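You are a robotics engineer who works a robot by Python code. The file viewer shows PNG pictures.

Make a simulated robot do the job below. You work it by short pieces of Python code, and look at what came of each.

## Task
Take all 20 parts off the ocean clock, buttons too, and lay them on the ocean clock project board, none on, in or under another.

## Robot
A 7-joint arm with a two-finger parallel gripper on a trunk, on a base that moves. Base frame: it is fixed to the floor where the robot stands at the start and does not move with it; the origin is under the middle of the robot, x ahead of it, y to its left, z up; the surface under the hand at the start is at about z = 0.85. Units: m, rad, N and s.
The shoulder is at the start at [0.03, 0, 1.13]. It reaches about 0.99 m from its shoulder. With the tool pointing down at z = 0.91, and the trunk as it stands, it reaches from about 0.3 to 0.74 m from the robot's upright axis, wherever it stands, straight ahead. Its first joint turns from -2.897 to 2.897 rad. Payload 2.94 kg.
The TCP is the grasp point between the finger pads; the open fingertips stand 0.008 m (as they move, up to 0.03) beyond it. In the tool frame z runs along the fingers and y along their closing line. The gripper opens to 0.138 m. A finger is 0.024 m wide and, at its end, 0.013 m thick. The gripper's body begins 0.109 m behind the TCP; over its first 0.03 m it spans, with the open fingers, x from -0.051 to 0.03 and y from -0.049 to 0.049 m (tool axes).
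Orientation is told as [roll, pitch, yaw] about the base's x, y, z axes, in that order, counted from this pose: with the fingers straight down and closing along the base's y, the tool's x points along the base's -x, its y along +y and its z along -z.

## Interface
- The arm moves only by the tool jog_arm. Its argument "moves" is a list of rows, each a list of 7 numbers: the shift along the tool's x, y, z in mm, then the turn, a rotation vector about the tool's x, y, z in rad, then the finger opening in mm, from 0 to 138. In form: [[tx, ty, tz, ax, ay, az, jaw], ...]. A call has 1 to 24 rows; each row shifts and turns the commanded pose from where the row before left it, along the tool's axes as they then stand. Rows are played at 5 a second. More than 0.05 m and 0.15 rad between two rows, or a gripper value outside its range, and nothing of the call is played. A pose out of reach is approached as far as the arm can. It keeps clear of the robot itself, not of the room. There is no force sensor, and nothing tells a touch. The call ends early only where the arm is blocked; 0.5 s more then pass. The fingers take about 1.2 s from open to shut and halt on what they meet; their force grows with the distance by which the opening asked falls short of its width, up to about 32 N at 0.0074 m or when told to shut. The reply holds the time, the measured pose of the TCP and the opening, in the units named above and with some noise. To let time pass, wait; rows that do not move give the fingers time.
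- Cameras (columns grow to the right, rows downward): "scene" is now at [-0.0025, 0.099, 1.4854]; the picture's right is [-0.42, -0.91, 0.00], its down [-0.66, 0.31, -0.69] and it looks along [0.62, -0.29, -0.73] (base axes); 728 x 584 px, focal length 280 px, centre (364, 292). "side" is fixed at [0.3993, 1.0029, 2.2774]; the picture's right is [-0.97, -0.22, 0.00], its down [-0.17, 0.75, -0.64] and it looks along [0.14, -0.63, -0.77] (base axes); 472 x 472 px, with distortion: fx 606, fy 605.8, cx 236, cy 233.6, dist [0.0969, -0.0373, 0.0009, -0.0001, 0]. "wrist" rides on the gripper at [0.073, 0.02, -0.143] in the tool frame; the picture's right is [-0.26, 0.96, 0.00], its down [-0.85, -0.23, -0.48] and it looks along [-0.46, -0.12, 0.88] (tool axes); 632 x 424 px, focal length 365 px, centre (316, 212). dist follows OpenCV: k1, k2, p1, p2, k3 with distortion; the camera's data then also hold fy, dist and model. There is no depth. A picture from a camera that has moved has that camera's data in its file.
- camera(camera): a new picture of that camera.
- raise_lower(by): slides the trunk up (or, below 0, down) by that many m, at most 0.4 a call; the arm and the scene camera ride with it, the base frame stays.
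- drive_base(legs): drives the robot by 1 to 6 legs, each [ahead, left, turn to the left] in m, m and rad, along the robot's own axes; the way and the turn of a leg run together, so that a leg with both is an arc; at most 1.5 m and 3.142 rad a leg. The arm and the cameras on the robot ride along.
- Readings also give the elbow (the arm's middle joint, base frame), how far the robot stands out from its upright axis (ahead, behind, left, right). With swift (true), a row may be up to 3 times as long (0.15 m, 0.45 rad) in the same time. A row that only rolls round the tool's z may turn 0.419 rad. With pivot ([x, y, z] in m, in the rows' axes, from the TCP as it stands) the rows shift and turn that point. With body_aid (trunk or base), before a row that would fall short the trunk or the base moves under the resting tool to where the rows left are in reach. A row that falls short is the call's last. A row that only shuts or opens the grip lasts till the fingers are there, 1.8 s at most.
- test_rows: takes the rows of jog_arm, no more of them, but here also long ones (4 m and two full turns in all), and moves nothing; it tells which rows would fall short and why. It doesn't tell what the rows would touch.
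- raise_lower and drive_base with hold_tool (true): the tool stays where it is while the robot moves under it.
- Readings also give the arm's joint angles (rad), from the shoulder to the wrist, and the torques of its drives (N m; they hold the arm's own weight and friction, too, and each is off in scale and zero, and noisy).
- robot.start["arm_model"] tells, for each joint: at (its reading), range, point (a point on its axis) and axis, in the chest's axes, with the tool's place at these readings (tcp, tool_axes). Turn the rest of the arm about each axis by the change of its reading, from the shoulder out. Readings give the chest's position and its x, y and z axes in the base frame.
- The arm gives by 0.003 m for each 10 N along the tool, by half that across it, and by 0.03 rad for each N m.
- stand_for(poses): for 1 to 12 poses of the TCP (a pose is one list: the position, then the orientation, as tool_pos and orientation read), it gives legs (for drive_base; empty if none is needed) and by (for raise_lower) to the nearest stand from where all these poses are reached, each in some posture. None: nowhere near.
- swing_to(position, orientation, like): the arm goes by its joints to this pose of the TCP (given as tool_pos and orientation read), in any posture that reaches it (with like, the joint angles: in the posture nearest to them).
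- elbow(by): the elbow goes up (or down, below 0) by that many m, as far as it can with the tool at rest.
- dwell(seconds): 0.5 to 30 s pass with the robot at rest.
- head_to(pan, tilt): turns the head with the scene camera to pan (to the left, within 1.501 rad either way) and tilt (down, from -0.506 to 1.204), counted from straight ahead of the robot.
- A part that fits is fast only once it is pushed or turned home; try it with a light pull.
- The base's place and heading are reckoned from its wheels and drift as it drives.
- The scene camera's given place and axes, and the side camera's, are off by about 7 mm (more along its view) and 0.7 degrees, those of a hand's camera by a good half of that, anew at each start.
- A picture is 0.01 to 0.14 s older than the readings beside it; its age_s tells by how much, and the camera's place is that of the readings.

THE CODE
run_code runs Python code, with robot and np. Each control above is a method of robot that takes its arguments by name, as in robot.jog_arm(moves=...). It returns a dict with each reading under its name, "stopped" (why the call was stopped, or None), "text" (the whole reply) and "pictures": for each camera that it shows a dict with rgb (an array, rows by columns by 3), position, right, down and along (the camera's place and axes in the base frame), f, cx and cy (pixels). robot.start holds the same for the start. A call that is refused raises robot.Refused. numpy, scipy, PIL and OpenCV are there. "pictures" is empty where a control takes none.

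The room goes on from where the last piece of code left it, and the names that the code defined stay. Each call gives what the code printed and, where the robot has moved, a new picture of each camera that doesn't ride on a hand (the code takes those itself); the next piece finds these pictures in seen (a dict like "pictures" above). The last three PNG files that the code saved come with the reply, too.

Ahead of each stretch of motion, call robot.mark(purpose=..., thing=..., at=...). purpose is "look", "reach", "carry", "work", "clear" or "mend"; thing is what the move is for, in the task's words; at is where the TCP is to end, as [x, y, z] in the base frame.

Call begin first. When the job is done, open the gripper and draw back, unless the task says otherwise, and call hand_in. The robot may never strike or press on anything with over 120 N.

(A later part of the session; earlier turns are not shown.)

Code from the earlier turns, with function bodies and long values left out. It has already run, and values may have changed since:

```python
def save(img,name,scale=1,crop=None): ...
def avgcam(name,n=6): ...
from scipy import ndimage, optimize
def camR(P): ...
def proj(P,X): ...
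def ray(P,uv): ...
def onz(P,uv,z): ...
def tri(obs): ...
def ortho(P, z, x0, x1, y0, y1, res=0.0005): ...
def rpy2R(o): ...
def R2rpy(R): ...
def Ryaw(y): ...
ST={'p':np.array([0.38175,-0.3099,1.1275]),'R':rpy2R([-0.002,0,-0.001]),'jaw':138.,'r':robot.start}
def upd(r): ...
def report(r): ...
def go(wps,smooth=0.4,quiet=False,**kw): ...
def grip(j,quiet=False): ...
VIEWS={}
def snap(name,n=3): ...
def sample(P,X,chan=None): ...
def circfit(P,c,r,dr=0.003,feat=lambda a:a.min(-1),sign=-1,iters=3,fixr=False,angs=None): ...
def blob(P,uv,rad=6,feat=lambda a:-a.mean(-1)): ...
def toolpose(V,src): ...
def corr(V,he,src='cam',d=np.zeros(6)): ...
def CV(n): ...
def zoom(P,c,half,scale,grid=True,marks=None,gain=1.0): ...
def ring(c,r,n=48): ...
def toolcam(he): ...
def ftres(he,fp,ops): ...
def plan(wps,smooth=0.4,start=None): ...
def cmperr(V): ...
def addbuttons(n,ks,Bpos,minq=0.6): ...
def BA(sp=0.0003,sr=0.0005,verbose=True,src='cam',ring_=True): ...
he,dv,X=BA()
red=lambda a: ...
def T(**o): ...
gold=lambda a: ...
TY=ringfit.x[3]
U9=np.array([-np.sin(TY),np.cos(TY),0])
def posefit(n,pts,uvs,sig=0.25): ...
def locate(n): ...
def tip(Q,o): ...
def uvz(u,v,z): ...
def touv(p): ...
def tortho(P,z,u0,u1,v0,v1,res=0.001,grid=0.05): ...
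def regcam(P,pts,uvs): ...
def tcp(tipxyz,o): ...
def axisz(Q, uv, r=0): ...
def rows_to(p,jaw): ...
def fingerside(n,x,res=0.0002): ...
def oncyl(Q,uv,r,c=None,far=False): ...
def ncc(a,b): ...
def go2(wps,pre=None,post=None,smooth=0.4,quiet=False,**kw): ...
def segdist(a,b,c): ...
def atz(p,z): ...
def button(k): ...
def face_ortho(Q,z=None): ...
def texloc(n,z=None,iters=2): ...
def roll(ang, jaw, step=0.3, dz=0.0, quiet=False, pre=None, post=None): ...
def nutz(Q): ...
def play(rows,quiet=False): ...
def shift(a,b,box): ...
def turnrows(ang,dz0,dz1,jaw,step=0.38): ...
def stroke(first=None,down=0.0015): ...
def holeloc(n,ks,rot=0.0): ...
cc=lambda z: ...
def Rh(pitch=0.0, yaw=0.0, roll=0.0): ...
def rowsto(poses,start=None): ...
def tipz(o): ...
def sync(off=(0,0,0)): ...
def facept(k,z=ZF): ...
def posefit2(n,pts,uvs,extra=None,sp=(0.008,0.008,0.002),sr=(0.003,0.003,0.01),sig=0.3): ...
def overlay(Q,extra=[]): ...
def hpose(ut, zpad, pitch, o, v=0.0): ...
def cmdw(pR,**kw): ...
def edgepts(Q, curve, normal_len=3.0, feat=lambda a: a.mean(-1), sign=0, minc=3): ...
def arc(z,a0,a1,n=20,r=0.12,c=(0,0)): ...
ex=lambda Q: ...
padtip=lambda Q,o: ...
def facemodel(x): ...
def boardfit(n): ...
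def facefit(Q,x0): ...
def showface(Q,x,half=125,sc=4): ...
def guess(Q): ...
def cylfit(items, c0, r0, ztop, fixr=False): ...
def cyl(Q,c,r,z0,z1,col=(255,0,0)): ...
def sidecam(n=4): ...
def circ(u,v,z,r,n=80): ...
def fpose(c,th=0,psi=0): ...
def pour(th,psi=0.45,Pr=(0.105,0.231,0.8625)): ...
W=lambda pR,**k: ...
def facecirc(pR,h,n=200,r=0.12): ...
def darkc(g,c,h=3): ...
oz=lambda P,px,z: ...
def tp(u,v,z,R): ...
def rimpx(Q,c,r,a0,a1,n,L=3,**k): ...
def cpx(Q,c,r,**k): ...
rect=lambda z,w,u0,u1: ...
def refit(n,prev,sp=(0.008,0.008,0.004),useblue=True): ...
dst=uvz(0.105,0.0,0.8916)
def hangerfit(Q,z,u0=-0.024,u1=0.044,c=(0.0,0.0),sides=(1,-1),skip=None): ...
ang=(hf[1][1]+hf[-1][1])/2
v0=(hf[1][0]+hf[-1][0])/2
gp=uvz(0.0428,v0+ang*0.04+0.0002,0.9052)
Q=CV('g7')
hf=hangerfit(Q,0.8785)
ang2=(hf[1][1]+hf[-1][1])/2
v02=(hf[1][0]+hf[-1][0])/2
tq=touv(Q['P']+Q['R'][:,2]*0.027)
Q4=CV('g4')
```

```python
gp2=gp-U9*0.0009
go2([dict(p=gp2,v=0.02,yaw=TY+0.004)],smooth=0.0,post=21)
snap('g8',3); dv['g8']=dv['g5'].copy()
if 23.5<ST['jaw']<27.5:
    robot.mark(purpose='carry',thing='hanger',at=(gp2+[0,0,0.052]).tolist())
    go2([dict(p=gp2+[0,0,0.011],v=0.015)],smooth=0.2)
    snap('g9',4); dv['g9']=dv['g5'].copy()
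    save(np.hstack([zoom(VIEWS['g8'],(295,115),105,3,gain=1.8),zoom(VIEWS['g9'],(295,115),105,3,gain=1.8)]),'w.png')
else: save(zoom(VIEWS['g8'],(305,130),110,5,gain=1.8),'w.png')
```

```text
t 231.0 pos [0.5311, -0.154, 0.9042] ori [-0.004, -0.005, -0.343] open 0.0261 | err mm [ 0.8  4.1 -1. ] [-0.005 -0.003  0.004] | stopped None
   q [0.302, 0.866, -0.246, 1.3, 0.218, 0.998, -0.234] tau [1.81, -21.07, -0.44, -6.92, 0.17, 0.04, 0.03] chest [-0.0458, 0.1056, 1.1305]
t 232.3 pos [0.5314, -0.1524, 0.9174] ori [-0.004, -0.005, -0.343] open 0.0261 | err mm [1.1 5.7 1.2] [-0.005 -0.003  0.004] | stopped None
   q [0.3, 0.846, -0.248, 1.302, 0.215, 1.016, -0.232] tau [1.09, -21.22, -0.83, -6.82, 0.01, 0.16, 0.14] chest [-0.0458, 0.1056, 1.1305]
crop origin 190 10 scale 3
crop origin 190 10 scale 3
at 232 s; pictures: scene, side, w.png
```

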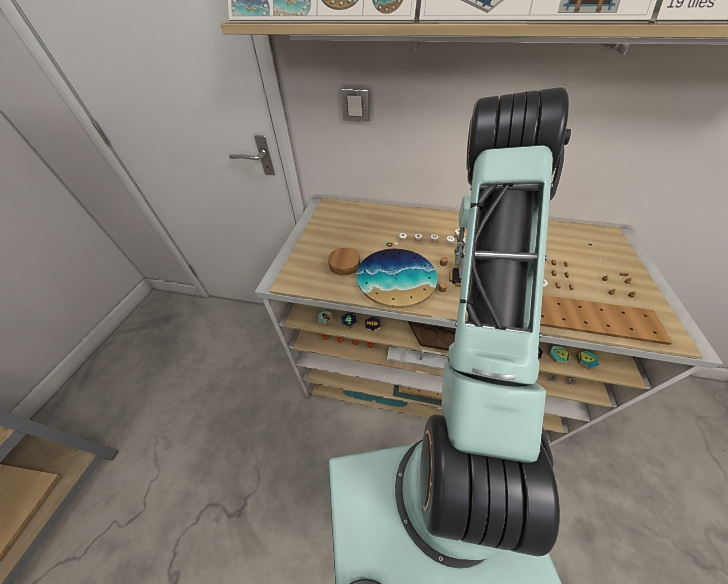

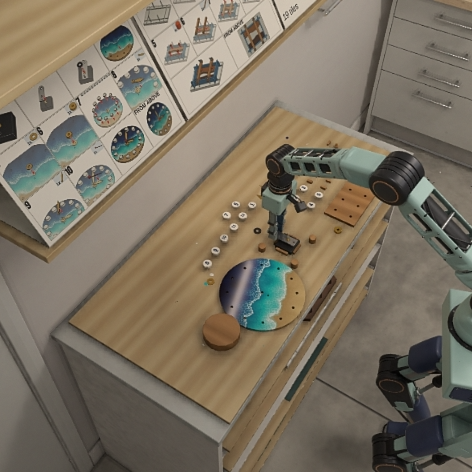

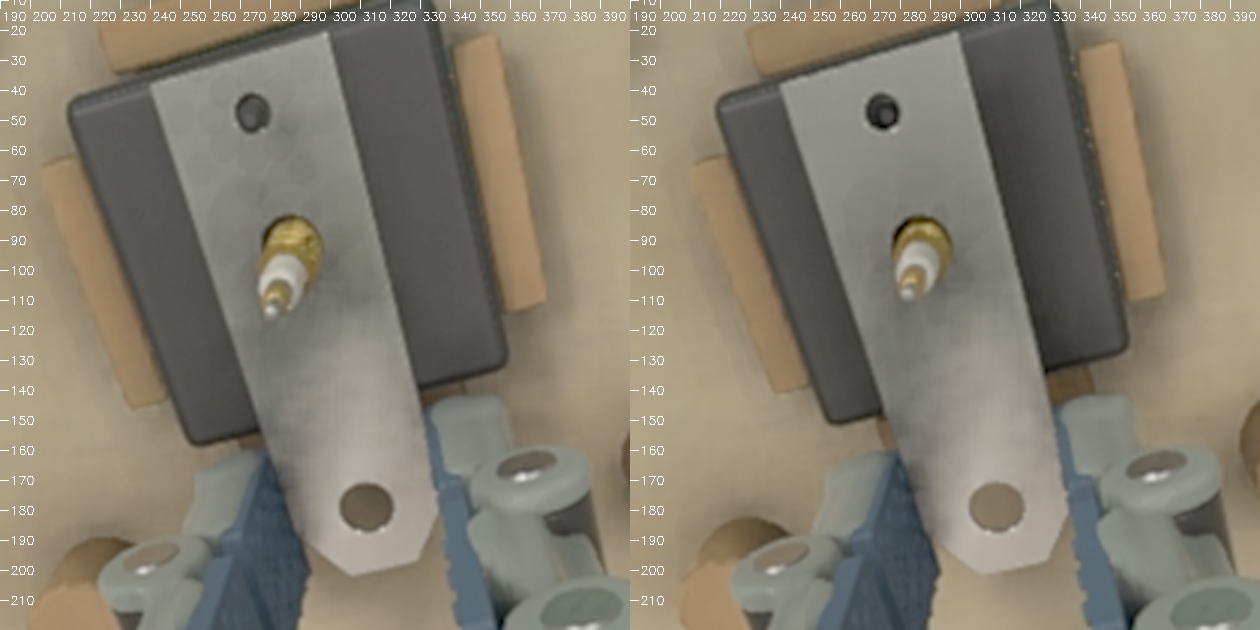

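```python
dst=uvz(0.038,-0.106,0.8916)
robot.mark(purpose='carry',thing='hanger',at=dst.tolist())
go2([dict(p=gp2+[0,0,0.024],v=0.025),dict(p=gp2+[0,0,0.057],v=0.06),dict(p=uvz(0.040,-0.06,0.960),v=0.14),dict(p=uvz(0.038,-0.106,0.928),v=0.14),dict(p=uvz(0.038,-0.106,0.900),v=0.08),dict(p=dst,v=0.03)],smooth=0.4)
snap('g10',3); dv['g10']=dv['g5'].copy(); Q=CV('g10'); print(touv(Q['P']))
save(VIEWS['g10']['rgb'],'w.png',2)
```

```text
t 235.6 pos [0.4905, -0.2506, 0.8931] ori [-0.004, -0.005, -0.343] open 0.0261 | err mm [1.  4.9 1.5] [-0.005 -0.003  0.004] | stopped None
   q [0.468, 0.925, -0.265, 1.232, 0.246, 1.012, -0.414] tau [1.28, -22.04, -0.6, -6.45, 0.12, -0.07, 0.05] chest [-0.0458, 0.1056, 1.1302]
[ 0.0368 -0.1068  0.8932]
at 236 s; pictures: scene, side, w.png
```

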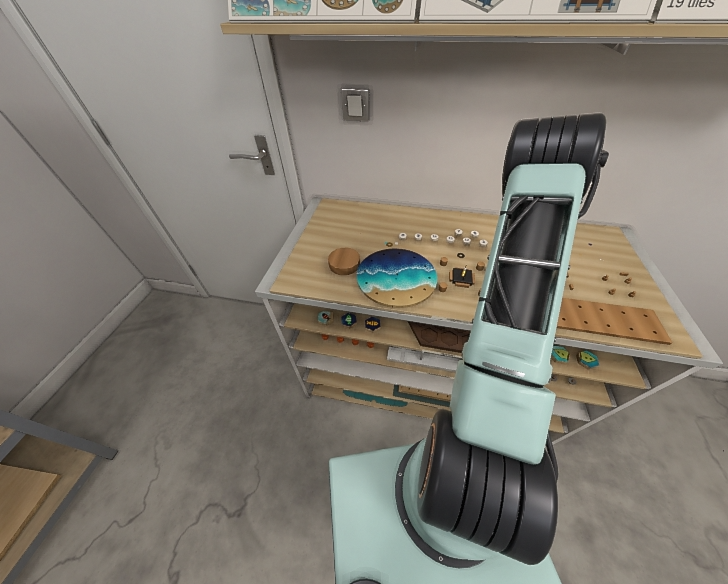

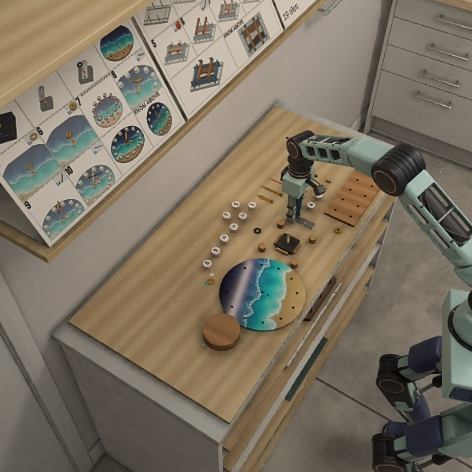

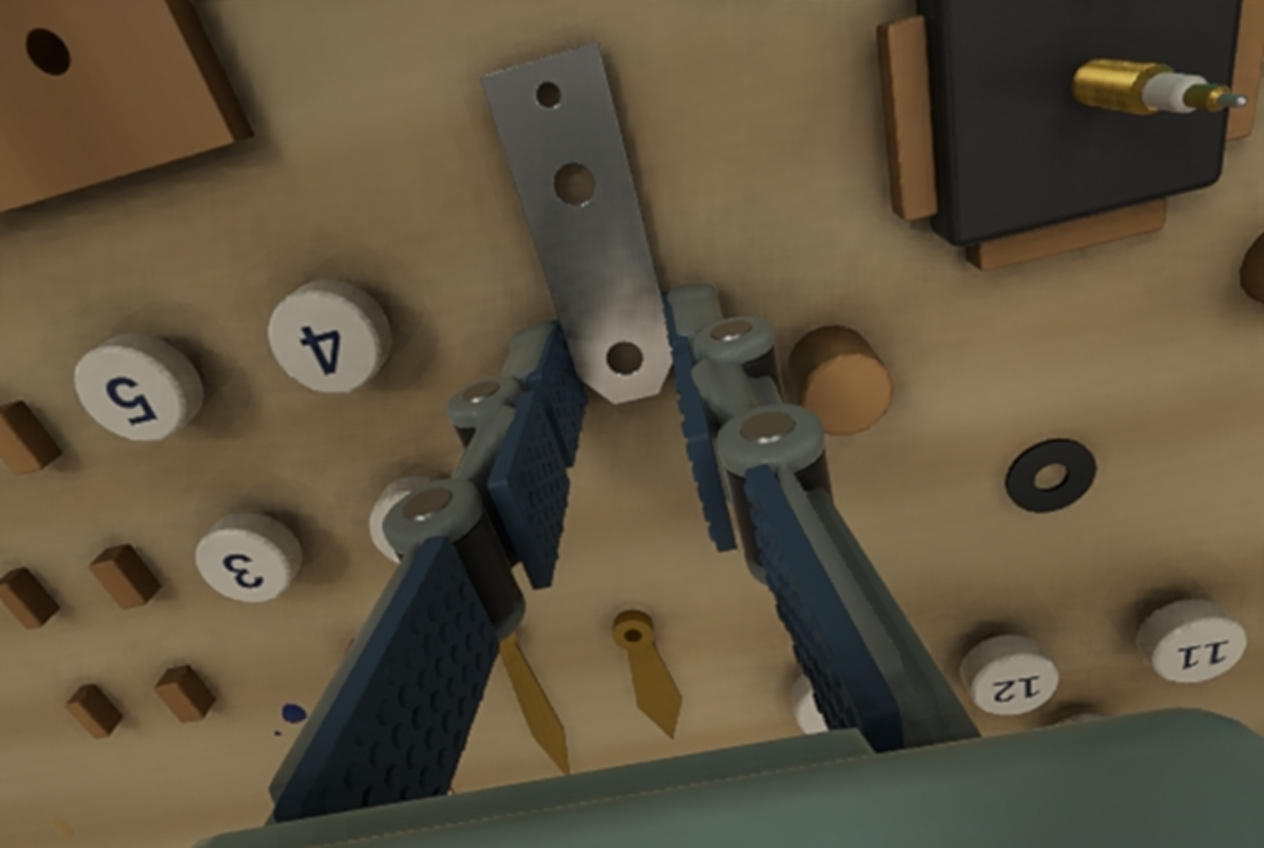

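```python
end=uvz(-0.07,-0.05,1.09)
robot.mark(purpose='clear',thing='hanger',at=end.tolist())
go2([dict(p=uvz(0.038,-0.106,0.94),v=0.10),dict(p=uvz(0.02,-0.098,0.99),v=0.18),dict(p=end,v=0.22,jaw=90)],pre=33,smooth=0.4)
snap('z0',5); dv['z0']=dv['g5'].copy(); Q=CV('z0'); Dn=sidecam(6)
save(VIEWS['z0']['rgb'],'w.png',2)
save(tortho(Dn,0.862,-0.2,0.3,-0.35,0.45,0.0006),'d.png')
save(tortho(Q,0.862,-0.18,0.28,-0.33,0.36,0.0005),'o.png')
```

```text
t 238.5 pos [0.4079, -0.1615, 1.0903] ori [-0.001, -0.003, -0.351] open 0.0898 | err mm [0.5 4.2 0.3] [-0.002 -0.002 -0.004] | stopped None
   q [0.323, 0.379, -0.319, 1.566, 0.122, 1.213, -0.305] tau [1.61, -14.96, 0.15, -7.45, 0.18, 0.05, 0.06] chest [-0.0458, 0.1056, 1.1302]
at 239 s; pictures: scene, side, w.png, d.png, o.png
```

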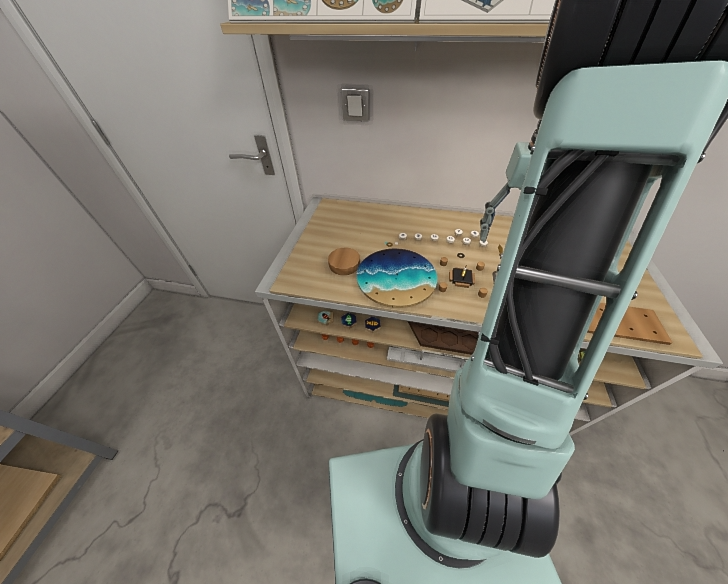

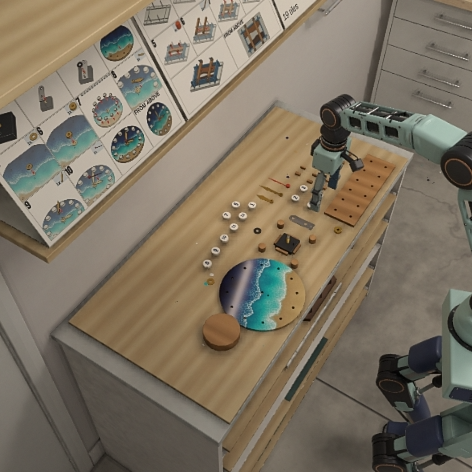

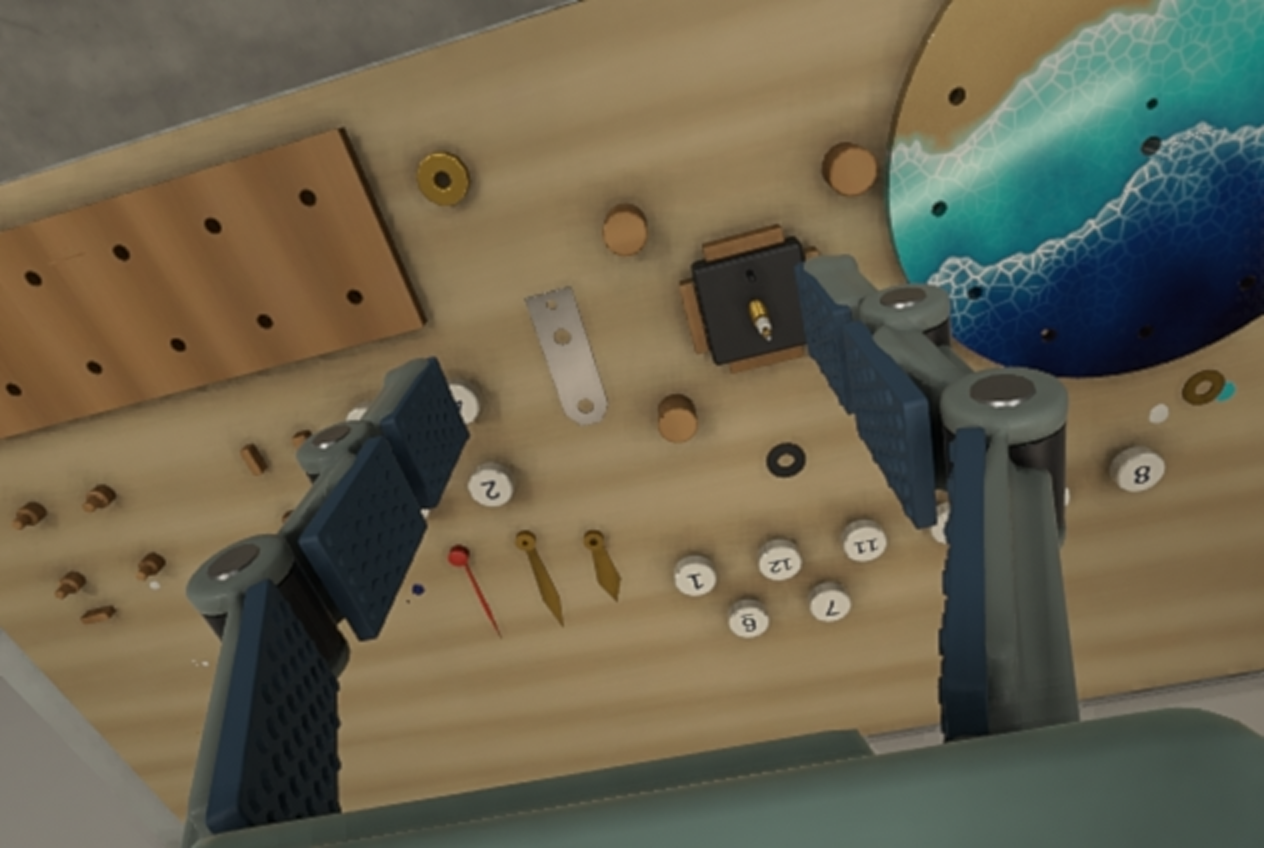

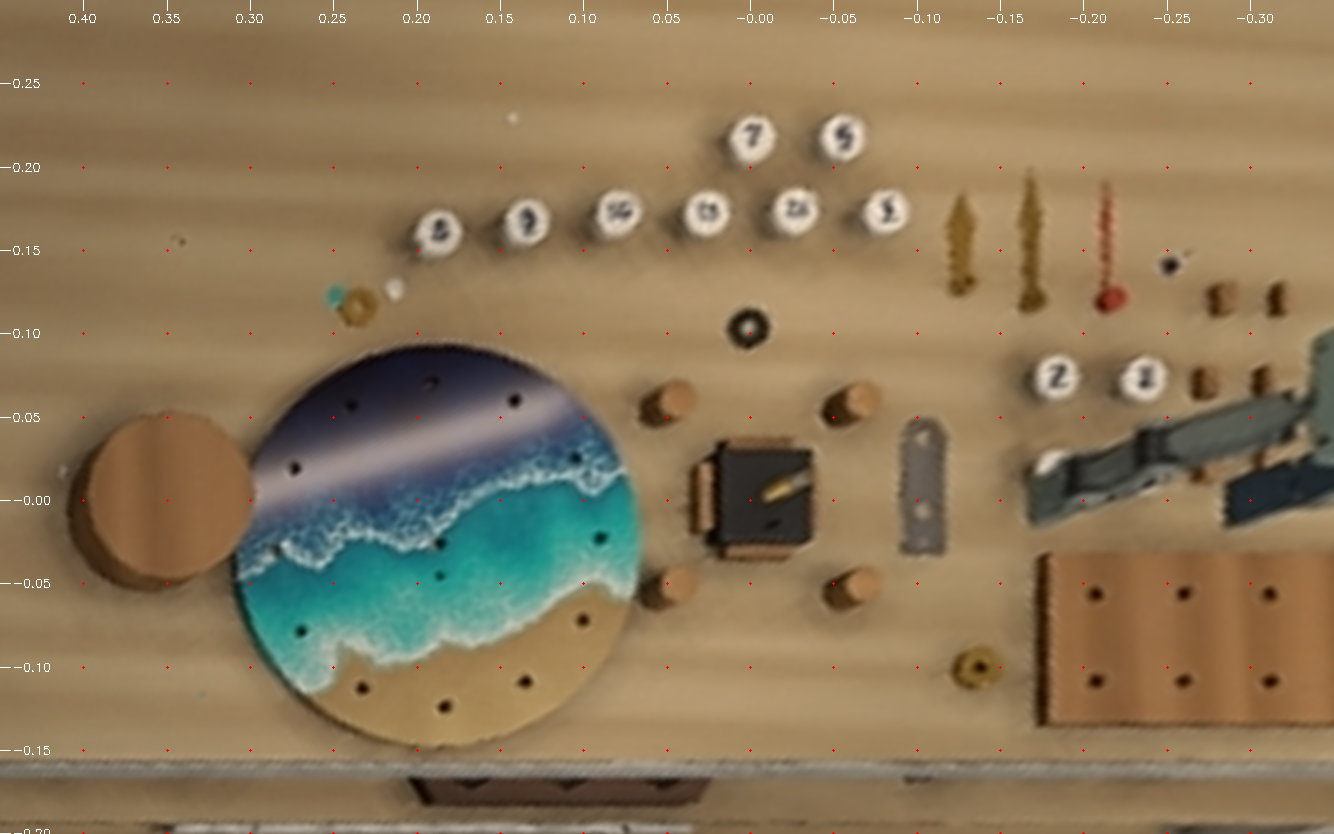

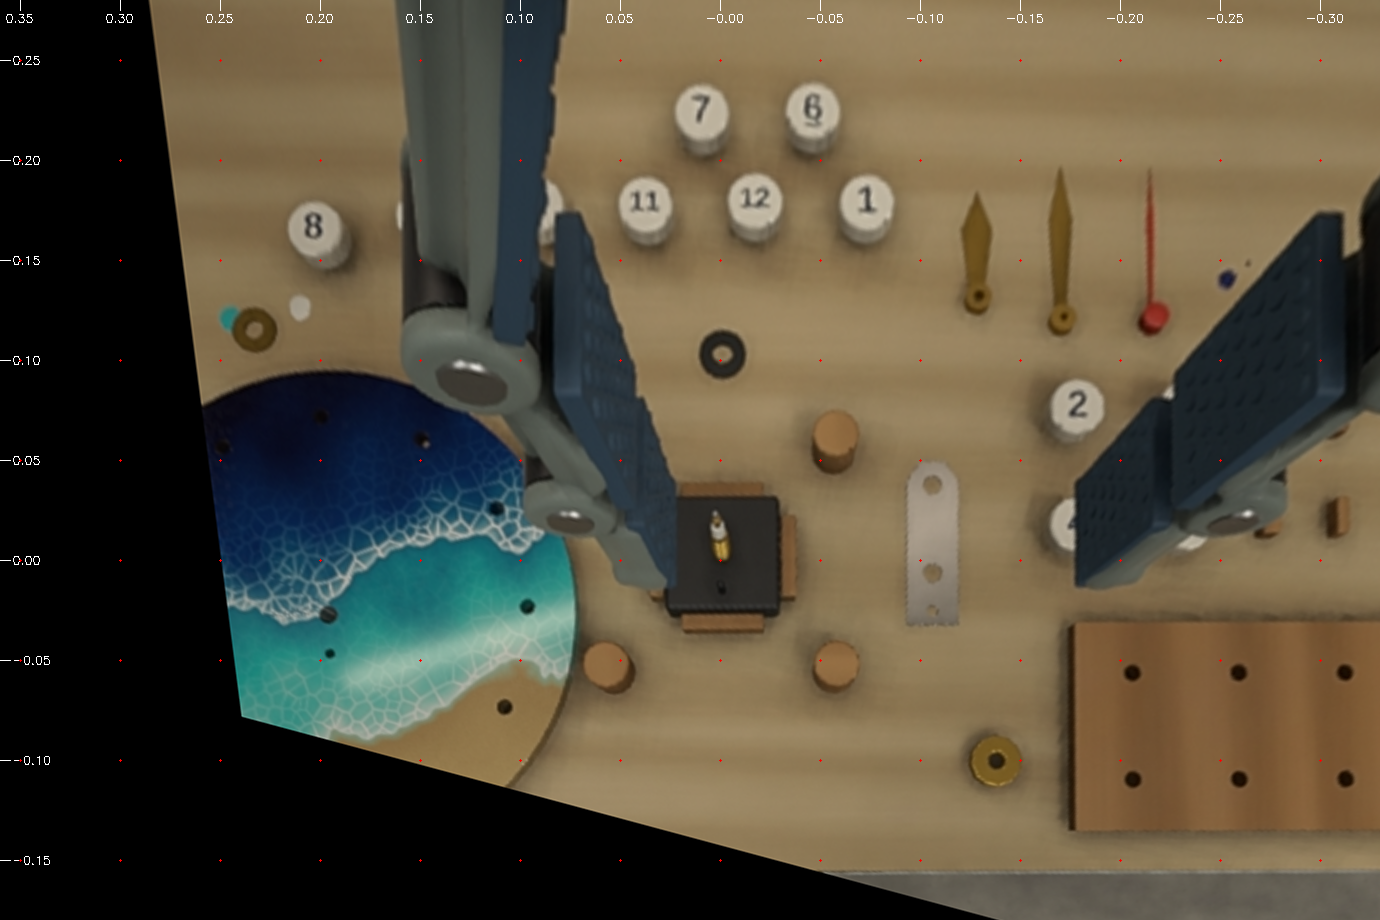

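Request:
hand_in()

```text
Handed in.
```

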